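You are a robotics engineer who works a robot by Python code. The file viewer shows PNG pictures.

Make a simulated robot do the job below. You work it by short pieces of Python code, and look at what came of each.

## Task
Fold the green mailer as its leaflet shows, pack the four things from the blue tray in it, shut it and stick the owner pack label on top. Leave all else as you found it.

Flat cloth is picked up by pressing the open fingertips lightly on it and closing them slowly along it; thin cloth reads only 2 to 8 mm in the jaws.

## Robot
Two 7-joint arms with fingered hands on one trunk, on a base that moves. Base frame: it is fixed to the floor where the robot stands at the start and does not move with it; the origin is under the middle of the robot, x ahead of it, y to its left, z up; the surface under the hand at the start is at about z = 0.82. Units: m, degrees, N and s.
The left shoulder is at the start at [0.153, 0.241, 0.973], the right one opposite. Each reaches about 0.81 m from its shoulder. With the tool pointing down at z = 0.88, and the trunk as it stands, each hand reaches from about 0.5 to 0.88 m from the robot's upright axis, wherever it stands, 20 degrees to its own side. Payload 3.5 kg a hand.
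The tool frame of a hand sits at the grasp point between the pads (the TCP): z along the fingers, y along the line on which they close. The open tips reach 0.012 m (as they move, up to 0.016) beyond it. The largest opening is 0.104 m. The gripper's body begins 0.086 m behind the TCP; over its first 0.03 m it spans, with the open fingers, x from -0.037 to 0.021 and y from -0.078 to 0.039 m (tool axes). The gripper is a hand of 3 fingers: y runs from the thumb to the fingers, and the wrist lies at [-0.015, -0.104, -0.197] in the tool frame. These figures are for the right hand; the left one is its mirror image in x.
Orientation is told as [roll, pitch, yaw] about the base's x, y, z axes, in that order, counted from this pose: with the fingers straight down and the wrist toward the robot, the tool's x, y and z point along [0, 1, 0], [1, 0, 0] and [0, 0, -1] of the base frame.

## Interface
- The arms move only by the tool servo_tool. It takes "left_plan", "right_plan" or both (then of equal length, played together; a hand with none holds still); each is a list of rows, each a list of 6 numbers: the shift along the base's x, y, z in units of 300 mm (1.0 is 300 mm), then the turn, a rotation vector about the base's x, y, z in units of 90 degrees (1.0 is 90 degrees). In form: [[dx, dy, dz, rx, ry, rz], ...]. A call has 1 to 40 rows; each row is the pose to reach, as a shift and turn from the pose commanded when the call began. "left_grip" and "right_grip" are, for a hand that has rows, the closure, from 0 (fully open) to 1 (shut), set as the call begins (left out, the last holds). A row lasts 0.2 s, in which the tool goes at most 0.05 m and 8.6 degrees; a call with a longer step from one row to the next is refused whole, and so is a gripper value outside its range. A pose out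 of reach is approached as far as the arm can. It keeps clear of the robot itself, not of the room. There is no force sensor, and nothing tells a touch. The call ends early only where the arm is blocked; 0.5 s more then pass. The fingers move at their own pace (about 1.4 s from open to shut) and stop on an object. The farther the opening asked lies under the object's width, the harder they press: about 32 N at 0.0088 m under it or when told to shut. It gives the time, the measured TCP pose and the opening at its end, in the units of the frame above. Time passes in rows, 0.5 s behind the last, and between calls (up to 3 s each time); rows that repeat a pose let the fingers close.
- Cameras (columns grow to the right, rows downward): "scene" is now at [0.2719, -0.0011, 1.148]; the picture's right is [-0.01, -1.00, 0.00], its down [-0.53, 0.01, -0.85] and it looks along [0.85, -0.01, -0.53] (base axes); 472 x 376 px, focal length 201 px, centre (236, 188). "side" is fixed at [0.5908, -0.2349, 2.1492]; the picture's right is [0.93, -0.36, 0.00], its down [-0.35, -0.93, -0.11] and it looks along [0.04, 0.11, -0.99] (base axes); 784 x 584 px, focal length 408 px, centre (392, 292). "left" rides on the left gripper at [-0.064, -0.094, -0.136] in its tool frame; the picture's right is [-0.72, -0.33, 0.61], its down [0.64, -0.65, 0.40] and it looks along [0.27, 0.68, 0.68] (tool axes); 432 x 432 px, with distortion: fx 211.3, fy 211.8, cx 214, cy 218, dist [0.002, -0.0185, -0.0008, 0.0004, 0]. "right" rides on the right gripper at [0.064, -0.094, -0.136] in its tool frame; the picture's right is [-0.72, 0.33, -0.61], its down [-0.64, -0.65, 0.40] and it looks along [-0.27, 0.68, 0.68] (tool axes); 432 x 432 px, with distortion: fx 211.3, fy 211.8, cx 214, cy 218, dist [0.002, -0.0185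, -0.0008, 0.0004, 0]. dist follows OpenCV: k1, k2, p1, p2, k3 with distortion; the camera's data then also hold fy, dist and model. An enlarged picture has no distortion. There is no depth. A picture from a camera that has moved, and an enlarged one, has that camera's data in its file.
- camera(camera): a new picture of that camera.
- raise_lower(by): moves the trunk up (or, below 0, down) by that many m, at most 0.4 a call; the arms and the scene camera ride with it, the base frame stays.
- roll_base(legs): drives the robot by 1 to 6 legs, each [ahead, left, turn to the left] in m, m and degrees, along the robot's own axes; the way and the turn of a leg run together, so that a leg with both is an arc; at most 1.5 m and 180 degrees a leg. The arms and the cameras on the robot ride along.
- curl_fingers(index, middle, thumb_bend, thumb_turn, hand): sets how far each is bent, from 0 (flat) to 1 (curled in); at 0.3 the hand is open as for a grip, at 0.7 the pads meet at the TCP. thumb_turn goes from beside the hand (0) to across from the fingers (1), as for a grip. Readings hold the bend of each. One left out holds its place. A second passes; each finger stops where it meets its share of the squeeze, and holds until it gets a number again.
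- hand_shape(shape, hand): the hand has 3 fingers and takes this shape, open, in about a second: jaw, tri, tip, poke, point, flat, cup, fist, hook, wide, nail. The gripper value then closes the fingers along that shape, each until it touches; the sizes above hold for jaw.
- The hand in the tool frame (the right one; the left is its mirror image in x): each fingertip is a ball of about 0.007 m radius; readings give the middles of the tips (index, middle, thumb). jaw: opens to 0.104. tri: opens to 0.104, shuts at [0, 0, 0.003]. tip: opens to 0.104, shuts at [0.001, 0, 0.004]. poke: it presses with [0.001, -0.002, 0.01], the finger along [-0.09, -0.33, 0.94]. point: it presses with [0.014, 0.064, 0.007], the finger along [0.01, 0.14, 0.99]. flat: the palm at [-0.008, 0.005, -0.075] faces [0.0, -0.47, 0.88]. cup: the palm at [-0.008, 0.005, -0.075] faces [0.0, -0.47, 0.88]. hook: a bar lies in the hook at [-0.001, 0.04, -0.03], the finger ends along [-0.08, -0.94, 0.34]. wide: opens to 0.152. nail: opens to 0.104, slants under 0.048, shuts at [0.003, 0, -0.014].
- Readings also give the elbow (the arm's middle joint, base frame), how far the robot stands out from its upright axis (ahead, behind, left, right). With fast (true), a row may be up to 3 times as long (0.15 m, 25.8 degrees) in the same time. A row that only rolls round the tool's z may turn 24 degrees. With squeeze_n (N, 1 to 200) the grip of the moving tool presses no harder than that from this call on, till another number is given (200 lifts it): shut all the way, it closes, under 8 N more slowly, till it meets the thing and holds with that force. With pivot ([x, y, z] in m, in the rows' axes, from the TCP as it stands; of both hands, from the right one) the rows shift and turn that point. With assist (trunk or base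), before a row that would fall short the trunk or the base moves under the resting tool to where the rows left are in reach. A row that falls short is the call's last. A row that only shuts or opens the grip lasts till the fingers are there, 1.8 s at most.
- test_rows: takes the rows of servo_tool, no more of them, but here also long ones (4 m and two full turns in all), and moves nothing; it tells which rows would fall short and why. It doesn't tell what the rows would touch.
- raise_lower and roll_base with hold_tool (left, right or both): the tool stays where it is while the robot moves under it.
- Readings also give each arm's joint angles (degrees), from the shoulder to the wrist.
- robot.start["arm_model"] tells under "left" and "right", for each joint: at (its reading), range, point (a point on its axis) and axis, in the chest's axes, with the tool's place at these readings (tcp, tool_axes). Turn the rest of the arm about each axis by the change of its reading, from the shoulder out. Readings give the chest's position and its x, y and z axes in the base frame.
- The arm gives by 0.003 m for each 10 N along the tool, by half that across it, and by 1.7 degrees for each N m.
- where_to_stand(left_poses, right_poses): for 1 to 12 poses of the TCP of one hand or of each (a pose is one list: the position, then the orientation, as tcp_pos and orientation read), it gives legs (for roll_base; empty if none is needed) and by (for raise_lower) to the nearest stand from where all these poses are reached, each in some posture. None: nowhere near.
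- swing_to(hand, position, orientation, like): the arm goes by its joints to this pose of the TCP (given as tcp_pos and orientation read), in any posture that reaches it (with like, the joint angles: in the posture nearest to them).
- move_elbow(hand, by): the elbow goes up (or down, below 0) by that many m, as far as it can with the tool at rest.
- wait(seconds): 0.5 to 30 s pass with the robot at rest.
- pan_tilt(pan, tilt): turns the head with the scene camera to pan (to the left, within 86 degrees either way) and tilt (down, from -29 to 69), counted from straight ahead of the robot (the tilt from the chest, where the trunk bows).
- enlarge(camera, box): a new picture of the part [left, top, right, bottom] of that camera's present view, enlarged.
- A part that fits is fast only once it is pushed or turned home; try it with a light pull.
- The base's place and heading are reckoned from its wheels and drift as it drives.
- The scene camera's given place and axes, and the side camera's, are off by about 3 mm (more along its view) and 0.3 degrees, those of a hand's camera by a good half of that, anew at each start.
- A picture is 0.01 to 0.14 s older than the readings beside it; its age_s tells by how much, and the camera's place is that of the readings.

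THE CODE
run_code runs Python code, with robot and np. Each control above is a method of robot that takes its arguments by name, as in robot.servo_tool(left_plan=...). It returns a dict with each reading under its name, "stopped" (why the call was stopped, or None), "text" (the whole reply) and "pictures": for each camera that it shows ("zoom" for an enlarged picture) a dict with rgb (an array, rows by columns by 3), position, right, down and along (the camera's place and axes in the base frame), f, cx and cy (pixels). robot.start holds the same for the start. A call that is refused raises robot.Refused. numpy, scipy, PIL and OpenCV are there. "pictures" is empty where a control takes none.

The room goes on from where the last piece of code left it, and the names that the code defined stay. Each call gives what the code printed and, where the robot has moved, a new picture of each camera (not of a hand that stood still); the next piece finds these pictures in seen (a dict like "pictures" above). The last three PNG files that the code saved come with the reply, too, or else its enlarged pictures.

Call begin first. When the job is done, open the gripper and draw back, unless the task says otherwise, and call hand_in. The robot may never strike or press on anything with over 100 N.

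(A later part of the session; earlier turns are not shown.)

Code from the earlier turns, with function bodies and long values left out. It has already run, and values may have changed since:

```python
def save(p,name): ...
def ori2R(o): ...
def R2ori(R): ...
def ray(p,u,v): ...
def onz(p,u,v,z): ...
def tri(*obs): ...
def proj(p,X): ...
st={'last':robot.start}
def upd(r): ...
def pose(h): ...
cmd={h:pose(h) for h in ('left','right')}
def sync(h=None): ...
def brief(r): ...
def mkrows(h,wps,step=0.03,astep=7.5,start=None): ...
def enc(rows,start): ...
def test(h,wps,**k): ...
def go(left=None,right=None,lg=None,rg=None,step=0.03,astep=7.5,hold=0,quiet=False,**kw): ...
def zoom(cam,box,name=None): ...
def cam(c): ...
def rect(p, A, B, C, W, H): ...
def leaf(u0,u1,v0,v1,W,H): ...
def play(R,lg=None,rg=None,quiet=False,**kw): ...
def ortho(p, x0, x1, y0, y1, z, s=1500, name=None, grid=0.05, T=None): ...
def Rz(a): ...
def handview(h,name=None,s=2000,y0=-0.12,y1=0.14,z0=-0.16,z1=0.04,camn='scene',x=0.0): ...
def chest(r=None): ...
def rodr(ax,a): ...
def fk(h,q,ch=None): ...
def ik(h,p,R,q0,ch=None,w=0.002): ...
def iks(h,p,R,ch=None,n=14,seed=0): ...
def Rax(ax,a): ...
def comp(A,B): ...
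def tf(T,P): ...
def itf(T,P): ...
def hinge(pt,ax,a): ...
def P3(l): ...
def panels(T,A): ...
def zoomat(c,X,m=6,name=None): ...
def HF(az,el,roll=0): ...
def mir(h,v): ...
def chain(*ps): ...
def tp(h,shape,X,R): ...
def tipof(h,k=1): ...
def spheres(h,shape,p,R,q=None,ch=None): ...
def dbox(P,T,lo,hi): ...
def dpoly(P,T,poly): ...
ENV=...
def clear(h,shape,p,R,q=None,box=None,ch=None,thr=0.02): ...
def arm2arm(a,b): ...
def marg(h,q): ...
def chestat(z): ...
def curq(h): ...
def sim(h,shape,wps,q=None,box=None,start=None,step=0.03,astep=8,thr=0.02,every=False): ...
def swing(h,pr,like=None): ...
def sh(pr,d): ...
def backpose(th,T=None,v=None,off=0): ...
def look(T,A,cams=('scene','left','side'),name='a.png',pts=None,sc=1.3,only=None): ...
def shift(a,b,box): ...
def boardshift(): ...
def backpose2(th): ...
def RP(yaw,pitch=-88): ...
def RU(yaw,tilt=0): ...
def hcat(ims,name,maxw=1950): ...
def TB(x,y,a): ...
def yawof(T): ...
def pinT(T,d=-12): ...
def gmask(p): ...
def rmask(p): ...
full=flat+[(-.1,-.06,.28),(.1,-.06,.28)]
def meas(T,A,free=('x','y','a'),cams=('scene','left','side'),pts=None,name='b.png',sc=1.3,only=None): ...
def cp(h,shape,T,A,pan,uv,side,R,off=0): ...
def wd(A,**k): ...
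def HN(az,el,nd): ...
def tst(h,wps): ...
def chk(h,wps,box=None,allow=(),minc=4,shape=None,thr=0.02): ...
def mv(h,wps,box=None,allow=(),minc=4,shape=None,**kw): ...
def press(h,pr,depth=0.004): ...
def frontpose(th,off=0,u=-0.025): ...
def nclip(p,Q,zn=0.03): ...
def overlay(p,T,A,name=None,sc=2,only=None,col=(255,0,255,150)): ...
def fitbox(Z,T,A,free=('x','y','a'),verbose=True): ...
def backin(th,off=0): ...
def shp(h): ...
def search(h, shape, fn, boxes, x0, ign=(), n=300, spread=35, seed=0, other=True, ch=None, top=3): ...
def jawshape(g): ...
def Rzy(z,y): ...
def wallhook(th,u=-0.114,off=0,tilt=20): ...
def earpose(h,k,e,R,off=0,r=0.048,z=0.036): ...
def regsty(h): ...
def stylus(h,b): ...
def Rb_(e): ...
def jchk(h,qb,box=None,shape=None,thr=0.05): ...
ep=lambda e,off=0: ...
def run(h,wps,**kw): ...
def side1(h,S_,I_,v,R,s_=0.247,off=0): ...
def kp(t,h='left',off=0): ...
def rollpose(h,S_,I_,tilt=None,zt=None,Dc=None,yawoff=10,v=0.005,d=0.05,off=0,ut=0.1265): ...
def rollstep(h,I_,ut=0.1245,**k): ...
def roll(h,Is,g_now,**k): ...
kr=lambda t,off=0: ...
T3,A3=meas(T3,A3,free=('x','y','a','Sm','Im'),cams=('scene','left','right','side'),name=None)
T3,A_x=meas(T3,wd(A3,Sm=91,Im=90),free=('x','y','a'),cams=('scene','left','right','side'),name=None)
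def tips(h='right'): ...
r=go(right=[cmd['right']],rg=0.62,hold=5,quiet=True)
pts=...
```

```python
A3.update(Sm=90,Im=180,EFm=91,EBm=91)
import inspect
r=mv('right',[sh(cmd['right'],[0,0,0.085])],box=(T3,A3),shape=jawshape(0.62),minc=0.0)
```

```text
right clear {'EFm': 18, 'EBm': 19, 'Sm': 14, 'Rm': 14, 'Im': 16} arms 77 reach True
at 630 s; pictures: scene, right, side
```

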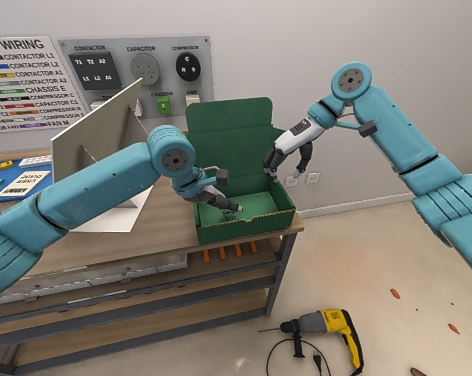

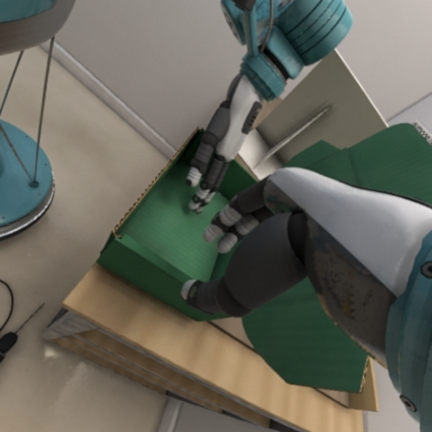

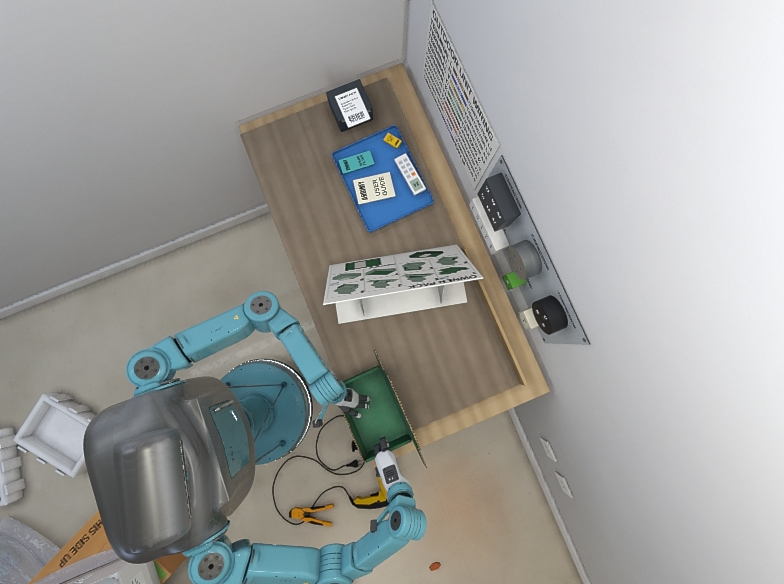

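```python
z=robot.enlarge(camera='side',box=[220,50,500,260])
p=z['pictures']['zoom']
o=ortho(p,0.3,1.0,-0.1,0.75,0.835,s=1400,name='left_area.png',grid=0.05)
print(boardshift())
print({k:(v if not hasattr(v,'shape') else v.shape) for k,v in ENV.items()} if isinstance(ENV,dict) else ENV)
```

```text
[-0.0037  0.0073]
{'table': ((array([ 0.394, -0.592,  0.   ]), array([[ 0.9997, -0.0227,  0.    ],
       [ 0.0227,  0.9997,  0.    ],
       [ 0.    ,  0.    ,  1.    ]])), (0, 0, 0), (0.61, 1.24, 0.818)), 'board': ((array([ 0.386, -0.584,  0.   ]), array([[ 0.9997, -0.0227,  0.    ],
       [ 0.0227,  0.9997,  0.    ],
       [ 0.    ,  0.    ,  1.    ]])), (0, 0.055, 0.8), (0.54, 1.17, 0.832)), 'fence': ((array([ 0.396, -0.59 ,  0.   ]), array([[ 0.9997, -0.0227,  0.    ],
       [ 0.0227,  0.9997,  0.    ],
       [ 0.    ,  0.    ,  1.    ]])), (0.525, 0.055, 0.8), (0.54, 1.17, 0.88)), 'wall': ((array([ 0.396, -0.59 ,  0.   ]), array([[ 0.9997, -0.0227,  0.    ],
       [ 0.0227,  0.9997,  0.    ],
       [ 0.    ,  0.    ,  1.    ]])), (0.58, -2, 0), (1, 2, 3)), 'leaflet': ((array([0.4863, 0.0562, 0.8418]), array([[ 0.9789, -0.1064, -0.1746],
       [-0.2045, -0.5032, -0.8396],
       [ 0.0014,  0.8576, -0.5144]])), (-0.005, 0, -0.004), (0.425, np.float64(0.2950814794588548), 0.004)), 'leafbase': ((array([ 0.4522, -0.1313,  0.    ]), array([[ 0.9781,  0.2079,  0.    ],
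       [-0.2079,  0.9781, -0.    ],
       [-0.    ,  0.    ,  1.    ]])), (0, 0, 0.8), (0.42, 0.19, 0.845))}
at 630 s; pictures: left_area.png
```

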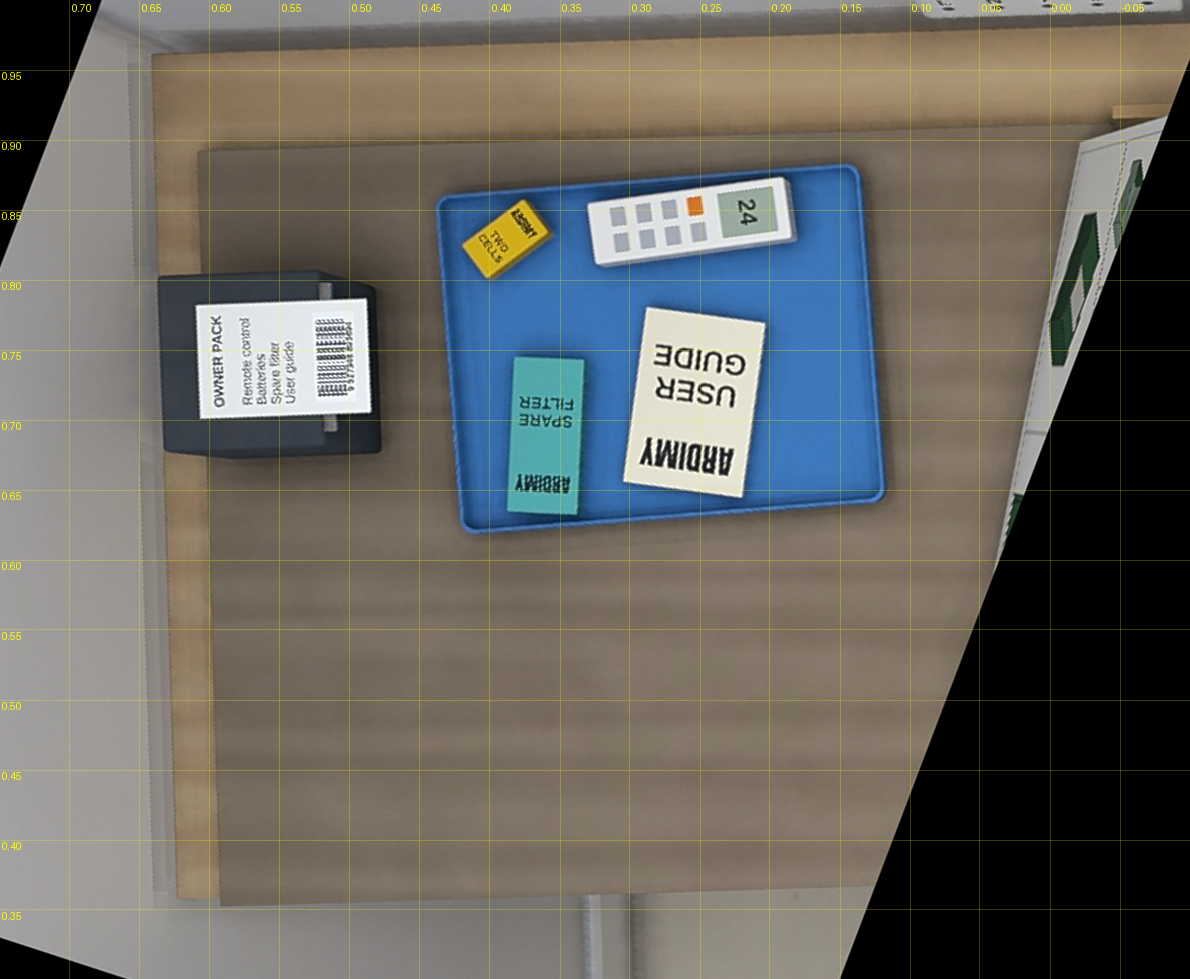

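```python
P=panels(T3,A3)
print(type(P))
for k,v in P.items():
    print(k, [np.round(np.array(x),4).tolist() if not isinstance(x,tuple) else [np.round(np.array(y),4).tolist() for y in x] for x in v] if isinstance(v,(tuple,list)) else v)
print(type(full), full if not hasattr(full,'shape') else full.shape)
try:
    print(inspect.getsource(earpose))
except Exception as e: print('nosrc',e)
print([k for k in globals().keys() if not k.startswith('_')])
```

```text
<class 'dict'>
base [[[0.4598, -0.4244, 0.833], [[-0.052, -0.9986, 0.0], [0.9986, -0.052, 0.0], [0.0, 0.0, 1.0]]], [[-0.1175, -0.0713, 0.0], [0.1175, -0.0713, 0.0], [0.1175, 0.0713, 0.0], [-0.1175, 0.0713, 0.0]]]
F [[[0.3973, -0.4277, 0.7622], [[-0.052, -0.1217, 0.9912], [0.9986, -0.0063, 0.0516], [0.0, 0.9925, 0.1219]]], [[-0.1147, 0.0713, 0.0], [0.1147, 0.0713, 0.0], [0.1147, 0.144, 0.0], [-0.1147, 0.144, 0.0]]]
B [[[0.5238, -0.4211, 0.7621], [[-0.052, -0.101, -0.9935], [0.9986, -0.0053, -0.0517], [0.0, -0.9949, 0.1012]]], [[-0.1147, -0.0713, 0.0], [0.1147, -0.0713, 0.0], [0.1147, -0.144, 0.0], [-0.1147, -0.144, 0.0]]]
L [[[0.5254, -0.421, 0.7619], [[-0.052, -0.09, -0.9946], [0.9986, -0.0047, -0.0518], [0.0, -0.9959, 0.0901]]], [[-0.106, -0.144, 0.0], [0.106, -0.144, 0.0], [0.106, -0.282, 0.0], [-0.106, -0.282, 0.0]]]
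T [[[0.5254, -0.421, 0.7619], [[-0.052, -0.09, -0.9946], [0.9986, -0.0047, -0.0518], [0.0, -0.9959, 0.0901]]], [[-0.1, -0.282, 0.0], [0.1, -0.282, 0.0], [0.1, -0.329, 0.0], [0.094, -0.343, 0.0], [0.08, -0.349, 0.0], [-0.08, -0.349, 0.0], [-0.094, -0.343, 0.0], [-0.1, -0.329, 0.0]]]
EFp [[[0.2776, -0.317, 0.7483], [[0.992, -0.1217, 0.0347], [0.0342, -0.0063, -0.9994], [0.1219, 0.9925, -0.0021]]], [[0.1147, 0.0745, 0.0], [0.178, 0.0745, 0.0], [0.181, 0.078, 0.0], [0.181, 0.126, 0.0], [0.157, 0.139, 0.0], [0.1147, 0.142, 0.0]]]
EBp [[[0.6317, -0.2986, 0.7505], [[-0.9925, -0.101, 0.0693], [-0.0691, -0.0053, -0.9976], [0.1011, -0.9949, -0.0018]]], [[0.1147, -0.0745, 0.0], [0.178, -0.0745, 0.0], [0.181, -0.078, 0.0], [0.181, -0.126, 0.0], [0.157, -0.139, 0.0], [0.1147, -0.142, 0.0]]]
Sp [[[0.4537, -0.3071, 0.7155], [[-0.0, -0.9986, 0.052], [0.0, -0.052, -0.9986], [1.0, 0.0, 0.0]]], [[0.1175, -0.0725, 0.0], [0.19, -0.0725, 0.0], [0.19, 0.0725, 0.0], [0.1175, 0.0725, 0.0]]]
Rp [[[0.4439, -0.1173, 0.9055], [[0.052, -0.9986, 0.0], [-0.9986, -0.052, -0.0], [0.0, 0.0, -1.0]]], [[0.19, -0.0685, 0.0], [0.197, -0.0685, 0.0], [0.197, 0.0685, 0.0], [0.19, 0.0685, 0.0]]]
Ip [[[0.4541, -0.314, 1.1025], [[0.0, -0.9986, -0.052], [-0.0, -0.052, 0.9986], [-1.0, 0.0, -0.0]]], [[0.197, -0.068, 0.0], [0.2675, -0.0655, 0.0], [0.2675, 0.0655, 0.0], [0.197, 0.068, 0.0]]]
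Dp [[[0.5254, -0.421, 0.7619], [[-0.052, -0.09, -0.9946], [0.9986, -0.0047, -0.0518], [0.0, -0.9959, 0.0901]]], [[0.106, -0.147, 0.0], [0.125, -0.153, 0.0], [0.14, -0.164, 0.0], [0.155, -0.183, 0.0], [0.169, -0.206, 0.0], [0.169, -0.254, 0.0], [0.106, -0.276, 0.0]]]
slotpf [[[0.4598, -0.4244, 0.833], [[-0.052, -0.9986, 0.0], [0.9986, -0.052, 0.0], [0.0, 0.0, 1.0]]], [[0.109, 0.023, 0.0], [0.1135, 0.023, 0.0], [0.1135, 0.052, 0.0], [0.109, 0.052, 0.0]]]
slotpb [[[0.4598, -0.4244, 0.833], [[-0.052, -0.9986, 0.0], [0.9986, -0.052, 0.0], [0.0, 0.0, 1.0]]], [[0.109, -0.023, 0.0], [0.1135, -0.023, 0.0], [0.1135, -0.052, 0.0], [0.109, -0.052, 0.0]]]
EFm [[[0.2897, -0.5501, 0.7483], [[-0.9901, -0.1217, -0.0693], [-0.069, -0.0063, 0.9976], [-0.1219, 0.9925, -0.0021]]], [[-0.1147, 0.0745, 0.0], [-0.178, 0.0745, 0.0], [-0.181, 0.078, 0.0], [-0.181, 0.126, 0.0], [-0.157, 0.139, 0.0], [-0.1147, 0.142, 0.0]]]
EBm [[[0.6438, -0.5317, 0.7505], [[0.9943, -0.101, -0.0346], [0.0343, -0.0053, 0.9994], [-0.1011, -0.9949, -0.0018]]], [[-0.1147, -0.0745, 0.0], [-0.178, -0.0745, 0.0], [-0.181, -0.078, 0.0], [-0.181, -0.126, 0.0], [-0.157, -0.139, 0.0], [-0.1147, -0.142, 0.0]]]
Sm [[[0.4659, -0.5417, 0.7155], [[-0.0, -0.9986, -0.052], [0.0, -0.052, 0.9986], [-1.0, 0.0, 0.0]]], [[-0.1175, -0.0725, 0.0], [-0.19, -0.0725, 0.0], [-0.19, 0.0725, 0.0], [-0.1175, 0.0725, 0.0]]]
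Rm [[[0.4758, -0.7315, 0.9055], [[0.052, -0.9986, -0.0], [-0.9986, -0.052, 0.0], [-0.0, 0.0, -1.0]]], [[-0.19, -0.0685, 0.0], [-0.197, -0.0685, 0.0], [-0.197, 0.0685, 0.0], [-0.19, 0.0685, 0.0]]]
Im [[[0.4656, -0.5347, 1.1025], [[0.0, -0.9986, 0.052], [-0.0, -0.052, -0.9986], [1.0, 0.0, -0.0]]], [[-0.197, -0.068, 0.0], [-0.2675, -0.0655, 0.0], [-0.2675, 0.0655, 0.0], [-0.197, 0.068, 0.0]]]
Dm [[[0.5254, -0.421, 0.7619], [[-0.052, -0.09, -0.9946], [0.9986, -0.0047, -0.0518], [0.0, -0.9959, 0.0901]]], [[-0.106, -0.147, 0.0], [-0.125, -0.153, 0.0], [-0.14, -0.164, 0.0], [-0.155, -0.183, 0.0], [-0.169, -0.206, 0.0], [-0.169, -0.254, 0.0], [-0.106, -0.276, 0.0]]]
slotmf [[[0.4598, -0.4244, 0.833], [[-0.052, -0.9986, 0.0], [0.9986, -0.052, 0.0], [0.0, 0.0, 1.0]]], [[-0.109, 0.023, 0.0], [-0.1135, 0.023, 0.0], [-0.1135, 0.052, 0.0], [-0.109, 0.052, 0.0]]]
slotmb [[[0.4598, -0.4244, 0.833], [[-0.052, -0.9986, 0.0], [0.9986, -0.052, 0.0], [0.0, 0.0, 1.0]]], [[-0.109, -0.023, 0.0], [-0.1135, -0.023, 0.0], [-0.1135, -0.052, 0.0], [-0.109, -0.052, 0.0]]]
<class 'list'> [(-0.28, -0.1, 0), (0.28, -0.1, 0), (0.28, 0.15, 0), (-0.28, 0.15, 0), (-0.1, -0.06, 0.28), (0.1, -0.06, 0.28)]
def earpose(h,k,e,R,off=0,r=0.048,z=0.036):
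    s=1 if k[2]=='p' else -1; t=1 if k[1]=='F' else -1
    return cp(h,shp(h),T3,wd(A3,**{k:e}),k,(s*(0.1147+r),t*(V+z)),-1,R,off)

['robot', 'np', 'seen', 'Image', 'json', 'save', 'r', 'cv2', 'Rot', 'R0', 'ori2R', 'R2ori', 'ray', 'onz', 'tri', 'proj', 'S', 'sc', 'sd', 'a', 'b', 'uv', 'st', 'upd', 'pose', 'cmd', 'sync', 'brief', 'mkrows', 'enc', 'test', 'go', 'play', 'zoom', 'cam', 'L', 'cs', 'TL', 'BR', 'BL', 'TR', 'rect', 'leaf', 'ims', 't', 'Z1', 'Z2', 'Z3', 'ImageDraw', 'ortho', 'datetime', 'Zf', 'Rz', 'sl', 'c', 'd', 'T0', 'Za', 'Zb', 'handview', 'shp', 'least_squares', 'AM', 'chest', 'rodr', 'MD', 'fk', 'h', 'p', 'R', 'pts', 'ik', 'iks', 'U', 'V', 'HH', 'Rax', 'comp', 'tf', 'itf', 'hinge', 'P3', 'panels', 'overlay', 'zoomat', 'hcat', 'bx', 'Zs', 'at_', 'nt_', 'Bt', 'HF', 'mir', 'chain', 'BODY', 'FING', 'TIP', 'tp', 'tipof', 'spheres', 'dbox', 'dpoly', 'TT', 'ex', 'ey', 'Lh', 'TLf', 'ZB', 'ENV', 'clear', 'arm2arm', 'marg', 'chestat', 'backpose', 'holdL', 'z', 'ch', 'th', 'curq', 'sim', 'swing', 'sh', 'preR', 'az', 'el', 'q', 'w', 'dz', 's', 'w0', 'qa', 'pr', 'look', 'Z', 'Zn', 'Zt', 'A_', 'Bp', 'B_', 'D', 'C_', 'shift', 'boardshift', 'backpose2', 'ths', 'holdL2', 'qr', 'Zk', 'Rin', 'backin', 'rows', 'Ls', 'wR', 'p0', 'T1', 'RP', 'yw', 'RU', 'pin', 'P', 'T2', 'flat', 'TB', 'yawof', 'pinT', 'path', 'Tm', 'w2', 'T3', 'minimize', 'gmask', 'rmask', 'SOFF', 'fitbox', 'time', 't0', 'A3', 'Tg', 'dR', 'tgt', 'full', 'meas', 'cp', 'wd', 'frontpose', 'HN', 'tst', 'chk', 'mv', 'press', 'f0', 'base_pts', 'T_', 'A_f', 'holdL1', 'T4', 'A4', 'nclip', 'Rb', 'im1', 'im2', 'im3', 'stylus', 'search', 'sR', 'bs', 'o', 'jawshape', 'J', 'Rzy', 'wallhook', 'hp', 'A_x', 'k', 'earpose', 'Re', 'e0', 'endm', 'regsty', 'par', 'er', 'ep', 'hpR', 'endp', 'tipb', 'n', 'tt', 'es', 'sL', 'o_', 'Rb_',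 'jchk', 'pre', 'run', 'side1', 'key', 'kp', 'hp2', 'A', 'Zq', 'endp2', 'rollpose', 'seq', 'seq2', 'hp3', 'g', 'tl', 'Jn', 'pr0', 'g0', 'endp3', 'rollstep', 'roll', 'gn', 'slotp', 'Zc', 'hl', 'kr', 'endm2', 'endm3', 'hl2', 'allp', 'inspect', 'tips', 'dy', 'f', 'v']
at 630 s; pictures: none, as the robot has not moved
```

```python
lidpts=[(-0.19,-0.1,0.0),(0.19,-0.1,0.0),(0.19,0.1,0),(-0.19,0.1,0),(-0.19,-0.09,0.29),(0.19,-0.09,0.29)]
A3.update(T=0,Dp=0,Dm=0)
T3,A3=meas(T3,A3,free=('x','y','a','B','L','T','Dp','Dm'),cams=('scene','right','side'),pts=lidpts)
def dustpose(h,k,e,R,off=0,r=0.045,s=0.058,L=None):
    sg=1 if k=='Dp' else -1
    A=wd(A3,**{k:e}) if L is None else wd(A3,**{k:e,'L':L})
    return cp(h,'flat',T3,A,k,(sg*(0.106+r),-0.144-s),-1,R,off)
es=[0,30,60,85,102]
out=search('right','flat',lambda R:[dustpose('right','Dm',e,R) for e in es],[(T3,wd(A3,Dm=e)) for e in es],R2ori(HF(70,45,0)),n=500,spread=50)
print(R2ori(HF(70,45,0)))
```

```text
fit {'x': 0.4619, 'y': -0.4244, 'a': 93.8, 'B': 84.5, 'L': 1.9, 'T': 0.8, 'Dp': 3.6, 'Dm': -3.7} cost 0.0245
(np.float64(-0.1), array([-41., -36.,  52.]), 16, array([ 11.,  14.,  10., 127.,  44., -49., -53.]))
(np.float64(-0.11), array([-16., -21.,  65.]), 37, array([ 37.,  54., -11., 107.,  89., -61., -47.]))
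(np.float64(-0.12), array([-38., -28.,  73.]), 35, array([ 24.,  39.,   4., 109.,  83., -54., -70.]))
[ 0.     13.8692 70.    ]
at 630 s; pictures: b.png
```

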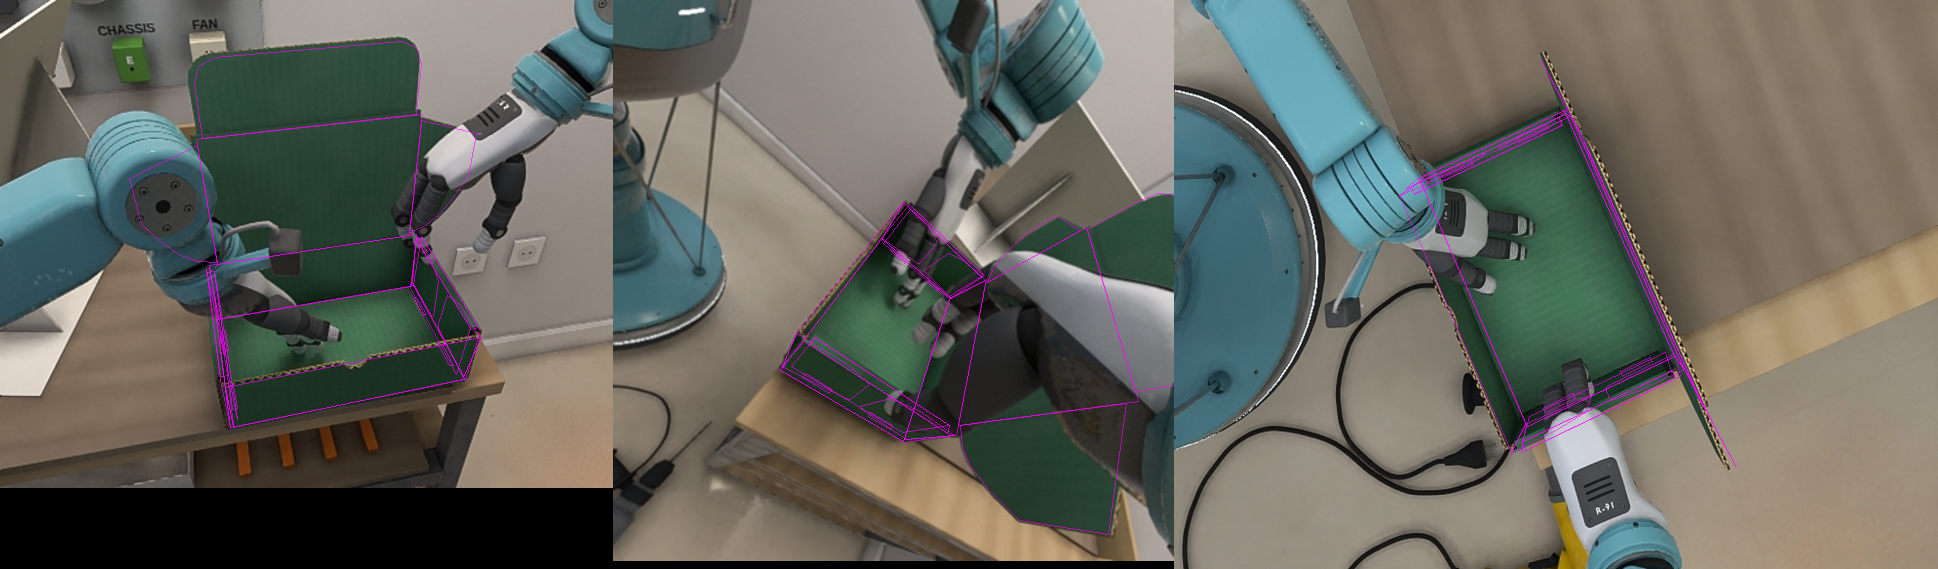

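```python
A3.update(T=0,Dp=0,Dm=0,L=1.5)
J0=jawshape(0.0)
def dustpose(h,k,e,R,off=0,r=0.049,s=0.08,L=None):
    sg=1 if k=='Dp' else -1
    A=wd(A3,**{k:e}) if L is None else wd(A3,**{k:e,'L':L})
    n=panels(T3,A)[k][0][1][:,2]
    return cp(h,J0,T3,A,k,(sg*(0.106+r),-0.144-s),-1,R,off+0.0085*abs(n@R[:,0]))
Rd=ori2R([-8,0,4])
for e in [0,30,60,85,102]:
    p=dustpose('right','Dm',e,Rd); q,er=ik('right',*p,curq('right'))
    print(e,p[0].round(3),q.round(0),round(er,2),clear('right',J0,*p,q,(T3,wd(A3,Dm=e))),arm2arm(spheres('right',J0,*p,q),spheres('left','flat',*pose('left'),curq('left'))))
Rd=ori2R([8,0,4])
for e in [0,30,60,85,102]:
    p=dustpose('right','Dm',e,Rd); q,er=ik('right',*p,curq('right'))
    print(e,p[0].round(3),q.round(0),round(er,2),clear('right',J0,*p,q,(T3,wd(A3,Dm=e))),arm2arm(spheres('right',J0,*p,q),spheres('left','flat',*pose('left'),curq('left'))))
print(ori2R([8,0,4])[:,2])
```

```text
0 [ 0.505 -0.575  0.988] [  77.   33.  -36.  103.   39. -107.   29.] 0.0 {'Dm': -9} 103
30 [ 0.483 -0.576  0.99 ] [  76.   35.  -35.  109.   41. -109.   32.] 0.0 {'Dm': -9} 97
60 [ 0.462 -0.567  0.991] [  74.   35.  -34.  114.   42. -113.   35.] 0.0 {'Dm': -9} 85
85 [ 0.448 -0.55   0.992] [  78.   37.  -39.  117.   45. -113.   41.] 0.0 {'Dm': -7} 71
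102 [ 0.443 -0.536  0.992] [  80.   36.  -43.  118.   47. -113.   45.] 0.0 {'Dm': -4} 59
0 [ 0.505 -0.576  0.989] [ 72.  37. -27. 101.  51. -99.  32.] 0.0 {'Dm': -9} 145
30 [ 0.483 -0.577  0.99 ] [  70.   38.  -25.  107.   52. -102.   34.] 0.0 {'Dm': -6} 141
60 [ 0.462 -0.568  0.992] [  68.   38.  -23.  113.   52. -105.   37.] 0.0 {'Dm': -2} 130
85 [ 0.448 -0.552  0.993] [  67.   36.  -22.  116.   51. -108.   40.] 0.0 {'Dm': 1} 115
102 [ 0.443 -0.537  0.993] [  67.   33.  -23.  118.   49. -110.   42.] 0.0 {'Dm': 1} 103
[-0.0097  0.1388 -0.9903]
at 630 s; pictures: none, as the robot has not moved
```

```python
J0=jawshape(0.45)
Rd=ori2R([12,0,6])
for e in [0,30,60,85,102]:
    p=dustpose('right','Dm',e,Rd); q,er=ik('right',*p,curq('right'))
    print(e,p[0].round(3),q.round(0),round(er,2),clear('right',J0,*p,q,(T3,wd(A3,Dm=e))),arm2arm(spheres('right',J0,*p,q),spheres('left','flat',*pose('left'),curq('left'))))
p0=dustpose('right','Dm',0,Rd,off=0.012)
side_=sh(p0,[0,-0.06,0])
w=[sh(cmd['right'],[-0.01,-0.03,0.03]),(np.array([0.47,-0.64,0.99]),ori2R([8,0,40])),side_,p0]
r=mv('right',w[:3],box=(T3,A3),shape=J0,rg=0.45)
r=mv('right',w[3:],box=(T3,A3),shape=J0)
brief(r)
T_,A_f=meas(T3,A3,free=(),cams=('scene','right','side'),pts=lidpts)
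```

```text
0 [ 0.529 -0.576  0.989] [ 75.  37. -29.  93.  55. -93.  29.] 0.0 {'Dm': -1} 167
30 [ 0.507 -0.577  0.99 ] [ 72.  38. -26.  99.  56. -96.  31.] 0.0 {'Dm': 0} 161
60 [ 0.485 -0.568  0.992] [ 69.  38. -24. 105.  56. -99.  34.] 0.0 {'Dm': 0} 148
85 [ 0.471 -0.551  0.993] [  68.   36.  -23.  110.   54. -102.   37.] 0.0 {'Dm': 1} 131
102 [ 0.466 -0.537  0.993] [  68.   34.  -24.  111.   53. -104.   39.] 0.0 {'Dm': 1} 118
right clear {} arms 103 reach True
right clear {'Dm': 10} arms 171 reach True
t=634.5 stopped=None
 left [ 0.364  -0.3552  0.8776] [-15.4  28.5 -28.5] w=0.0001 q=[ 85.6  14.3 -69.8  93.   75.7 -90.7  53.5]
 right [ 0.5419 -0.5743  0.9889] [12.   0.1  6.1] w=0.0558 q=[ 81.5  40.8 -40.5  89.2  61.6 -85.7  31. ]
at 634 s; pictures: scene, right, side, b.png
```

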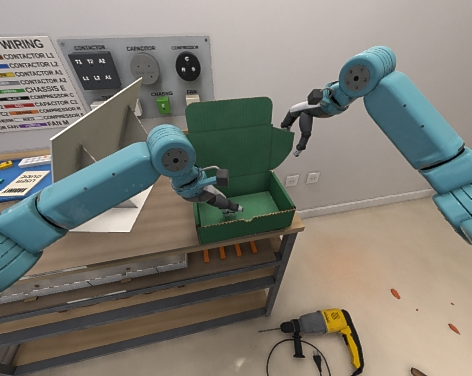

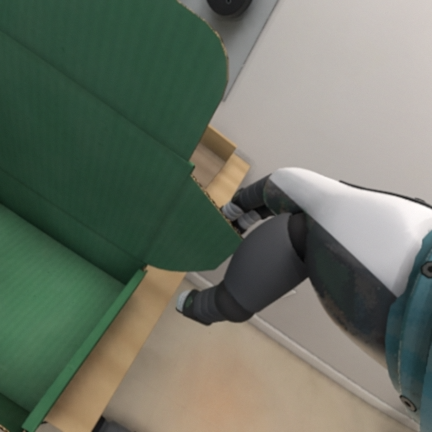

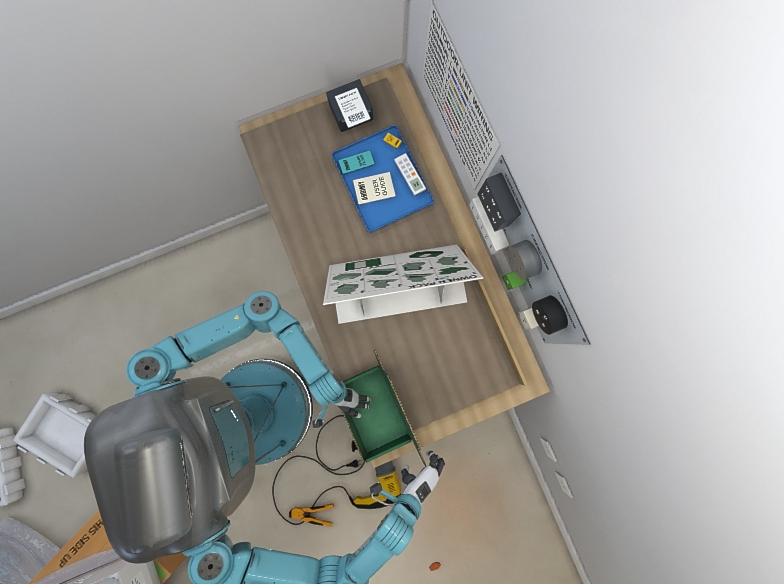

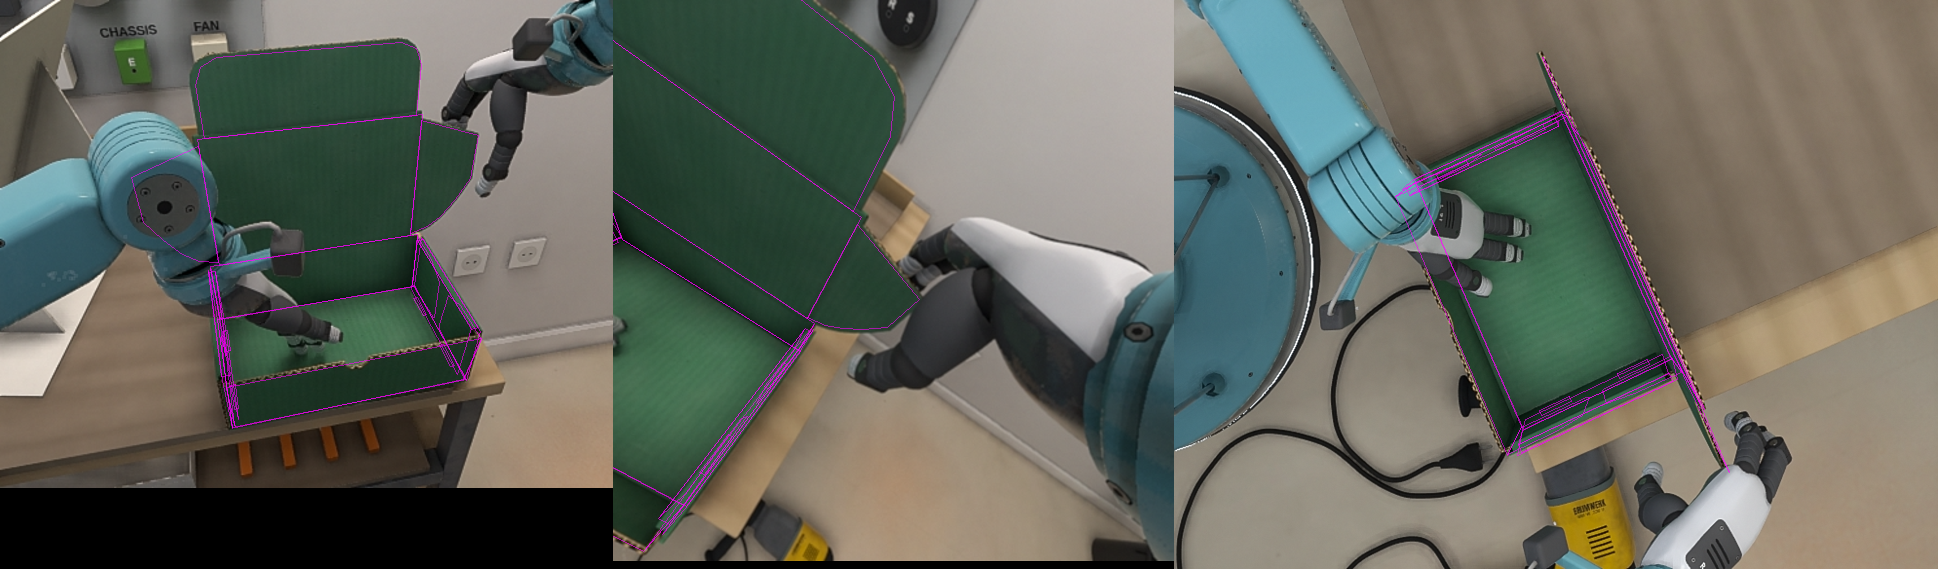

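```python
w=[dustpose('right','Dm',e,Rd,L=L_) for e,L_ in [(0,1.5),(15,5),(30,9),(45,10),(60,9)]]
r=run('right',w,step=0.008)
T_,A_f=meas(T3,wd(A3,Dm=55,L=12),free=('x','y','B','L','Dm'),cams=('scene','right','side'),pts=lidpts)
```

```text
right err [ 0.0024 -0.0011 -0.0007] 0.2
fit {'x': 0.4595, 'y': -0.4246, 'B': 89.9, 'L': 13.4, 'Dm': 54.2} cost 0.0327
at 637 s; pictures: scene, right, side, b.png
```

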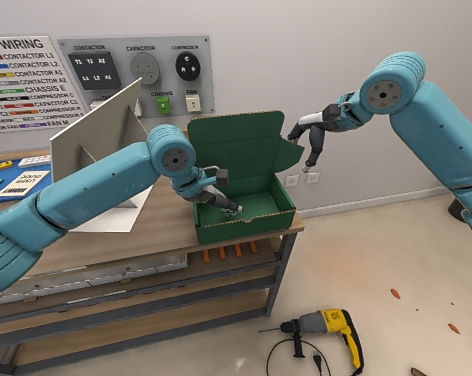

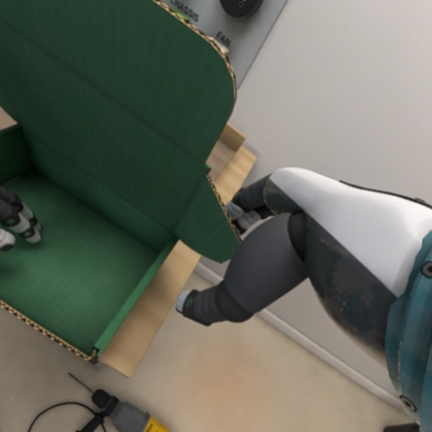

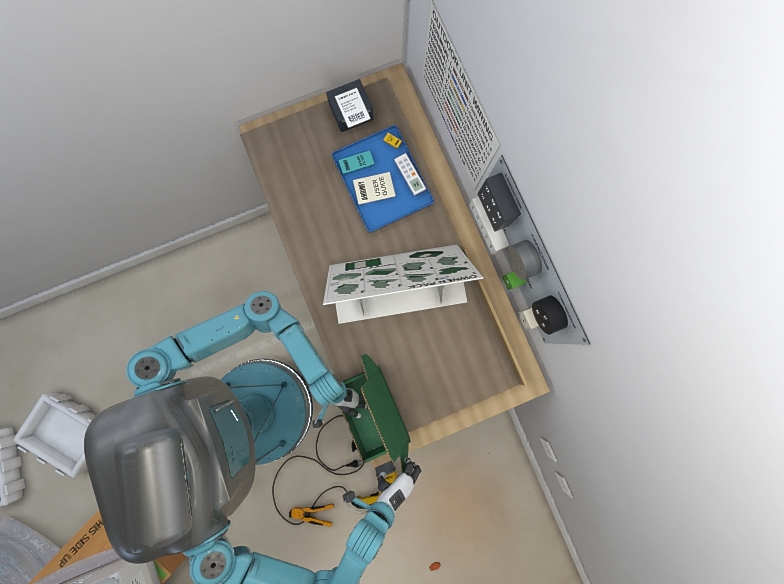

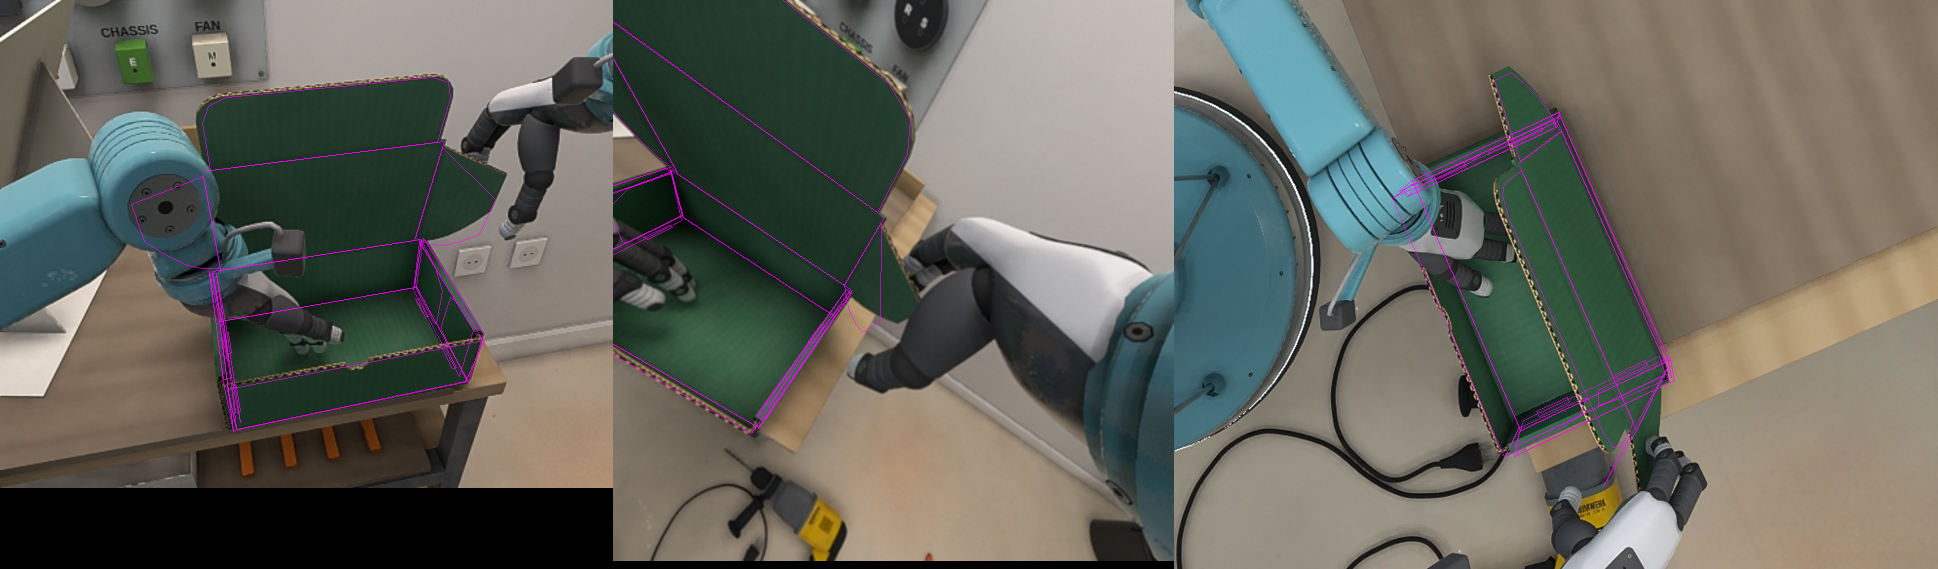

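```python
for d in (20,25,30,35):
    Tk=panels(T3,wd(A3,B=90,L=13.4,Dm=d))['Dm'][0]
    print(d,[itf(Tk,tipof('right',k)).round(4) for k in (0,1)])
def dp2(h,k,e,R,B,L,off=0,r=0.049,s=0.08):
    sg=1 if k=='Dp' else -1
    A=wd(A3,**{k:e,'L':L,'B':B}); n=panels(T3,A)[k][0][1][:,2]
    return cp(h,J0,T3,A,k,(sg*(0.106+r),-0.144-s),-1,R,off+0.0085*abs(n@R[:,0]))
w=[dp2('right','Dm',e,Rd,B_,L_) for e,B_,L_ in [(40,90,13),(55,90,12),(70,89,10),(85,88,7)]]
print([ (x[0]-cmd['right'][0]).round(3) for x in w])
r=run('right',w,step=0.008)
T_,A_f=meas(T3,wd(A3,Dm=75,L=10,B=89),free=('B','L'),cams=('scene','right','side'),pts=lidpts)
```

```text
20 [array([-0.1407, -0.227 , -0.0024]), array([-0.155 , -0.2229, -0.0058])]
25 [array([-0.1404, -0.227 , -0.0054]), array([-0.1543, -0.2229, -0.01  ])]
30 [array([-0.1398, -0.227 , -0.0084]), array([-0.1532, -0.2229, -0.0142])]
35 [array([-0.1389, -0.227 , -0.0113]), array([-0.1518, -0.2229, -0.0183])]
[array([-0.005, -0.009, -0.004]), array([-0.015, -0.003, -0.006]), array([-0.019,  0.005, -0.005]), array([-0.02 ,  0.016, -0.002])]
fit {'B': 93.9, 'L': 6.4} cost 0.0350
at 639 s; pictures: scene, right, side, b.png
```

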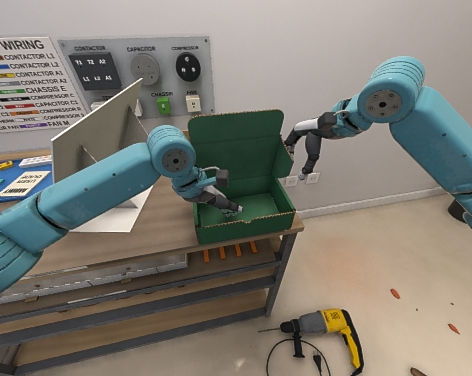

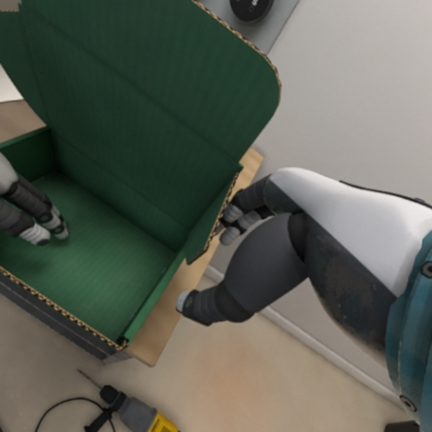

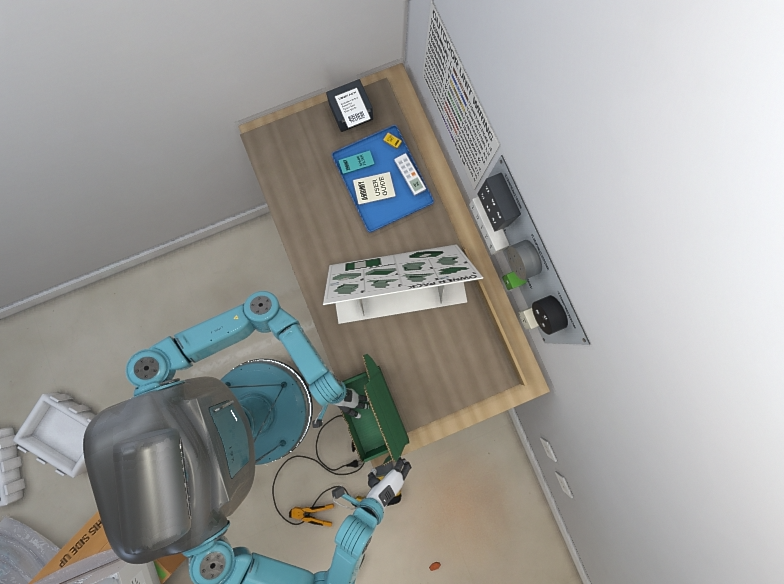

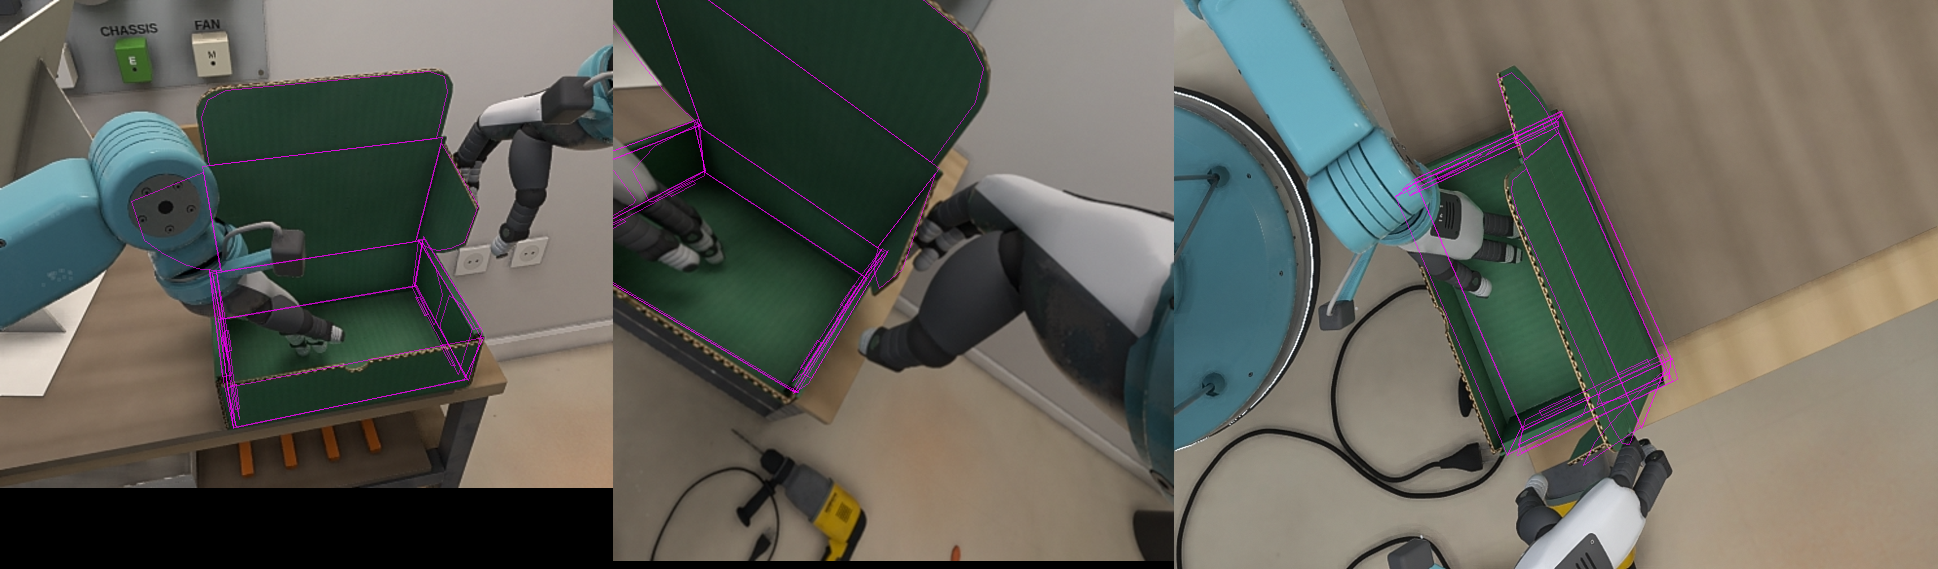

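```python
T_,A_f=fitbox(st['Z'],T3,wd(A3,Dm=78,L=8,B=89),free=('x','y','a','B','L','Dm'))
hcat([overlay(st['Z'][c],T_,A_f,sc=1.3 if c!='side' else 1.0) for c in st['Z']],'b.png')
Tk=panels(T_,A_f)['Dm'][0]; print([itf(Tk,tipof('right',k)).round(4) for k in (0,1)])
print(tipof('left'), itf(T_,tipof('left')), pose('left')[0]-cmd['left'][0])
```

```text
fit {'x': 0.4571, 'y': -0.4252, 'a': 92.2, 'B': 90.9, 'L': 9.3, 'Dm': 79.5} cost 0.0221
scaled 0.9959141981613892
[array([-0.1367, -0.2275, -0.0079]), array([-0.1374, -0.2224, -0.0238])]
[ 0.4587 -0.3901  0.842 ] [ 0.035 -0.003  0.009] [ 0.0013 -0.0021  0.0058]
at 639 s; pictures: b.png
```

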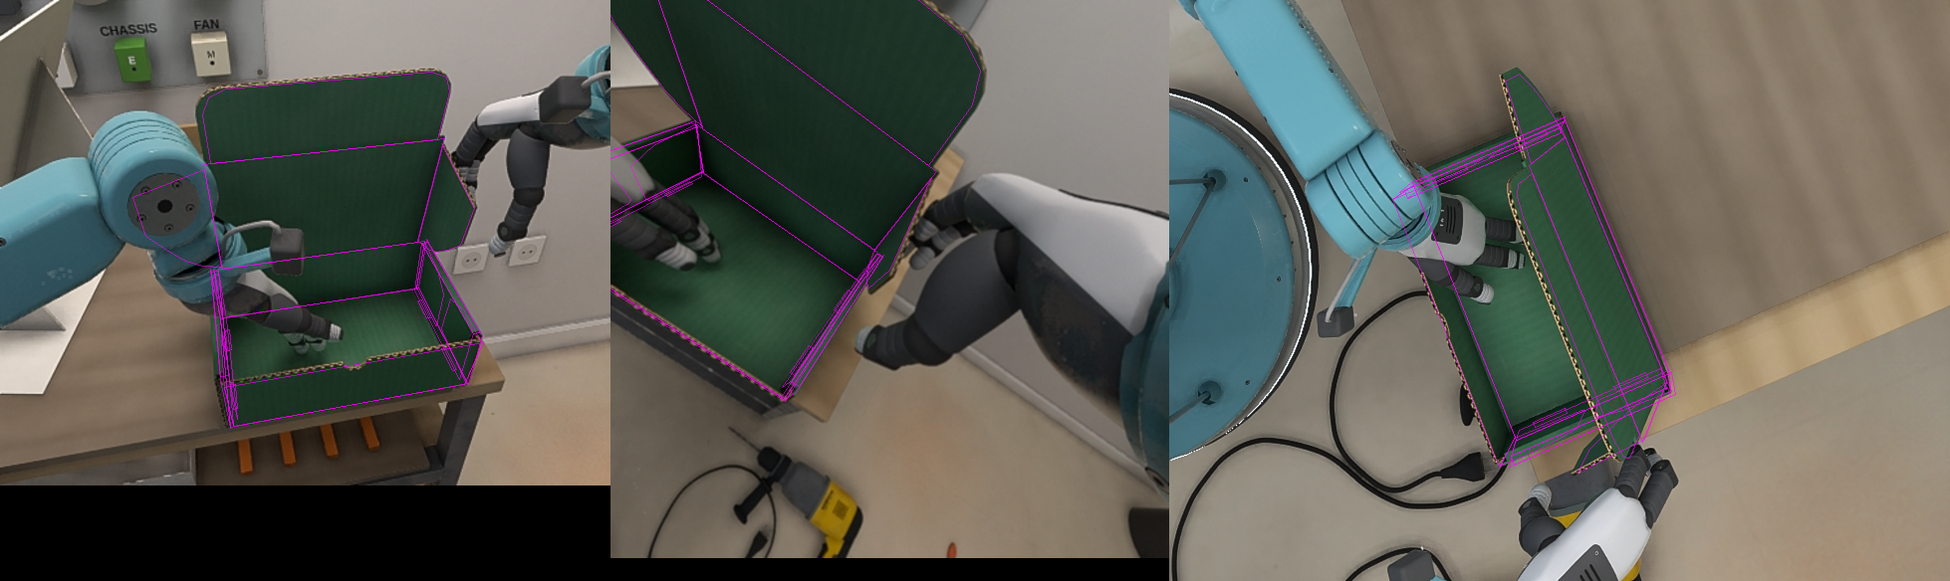

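```python
T3=T_
X0=tipof('right',0); w=[]
for e,B_,L_ in [(88,90,8),(96,89,6),(104,88,4)]:
    X=tf(panels(T3,wd(A3,B=B_,L=L_,Dm=e))['Dm'][0],[-0.139,-0.2275,-0.0079]); w.append(sh(cmd['right'],X-X0)); print((X-X0).round(4))
r=run('right',w,step=0.005,hold=1)
T_,A_f=meas(T3,wd(A3,Dm=102,L=4,B=88),free=('x','y','a','B','L','Dm'),cams=('scene','right','side'),pts=lidpts)
Tk=panels(T_,A_f)['Dm'][0]; print([itf(Tk,tipof('right',k)).round(4) for k in (0,1)])
```

```text
[0.0001 0.0044 0.0011]
[0.0044 0.0092 0.0032]
[0.0095 0.0141 0.0052]
right err [-0.0006 -0.0027 -0.0012] 0.5
fit {'x': 0.4572, 'y': -0.4238, 'a': 93.4, 'B': 90.0, 'L': 3.3, 'Dm': 103.9} cost 0.0226
[array([-0.1369, -0.2272, -0.0106]), array([-0.1317, -0.2226, -0.0265])]
at 641 s; pictures: scene, right, side, b.png
```

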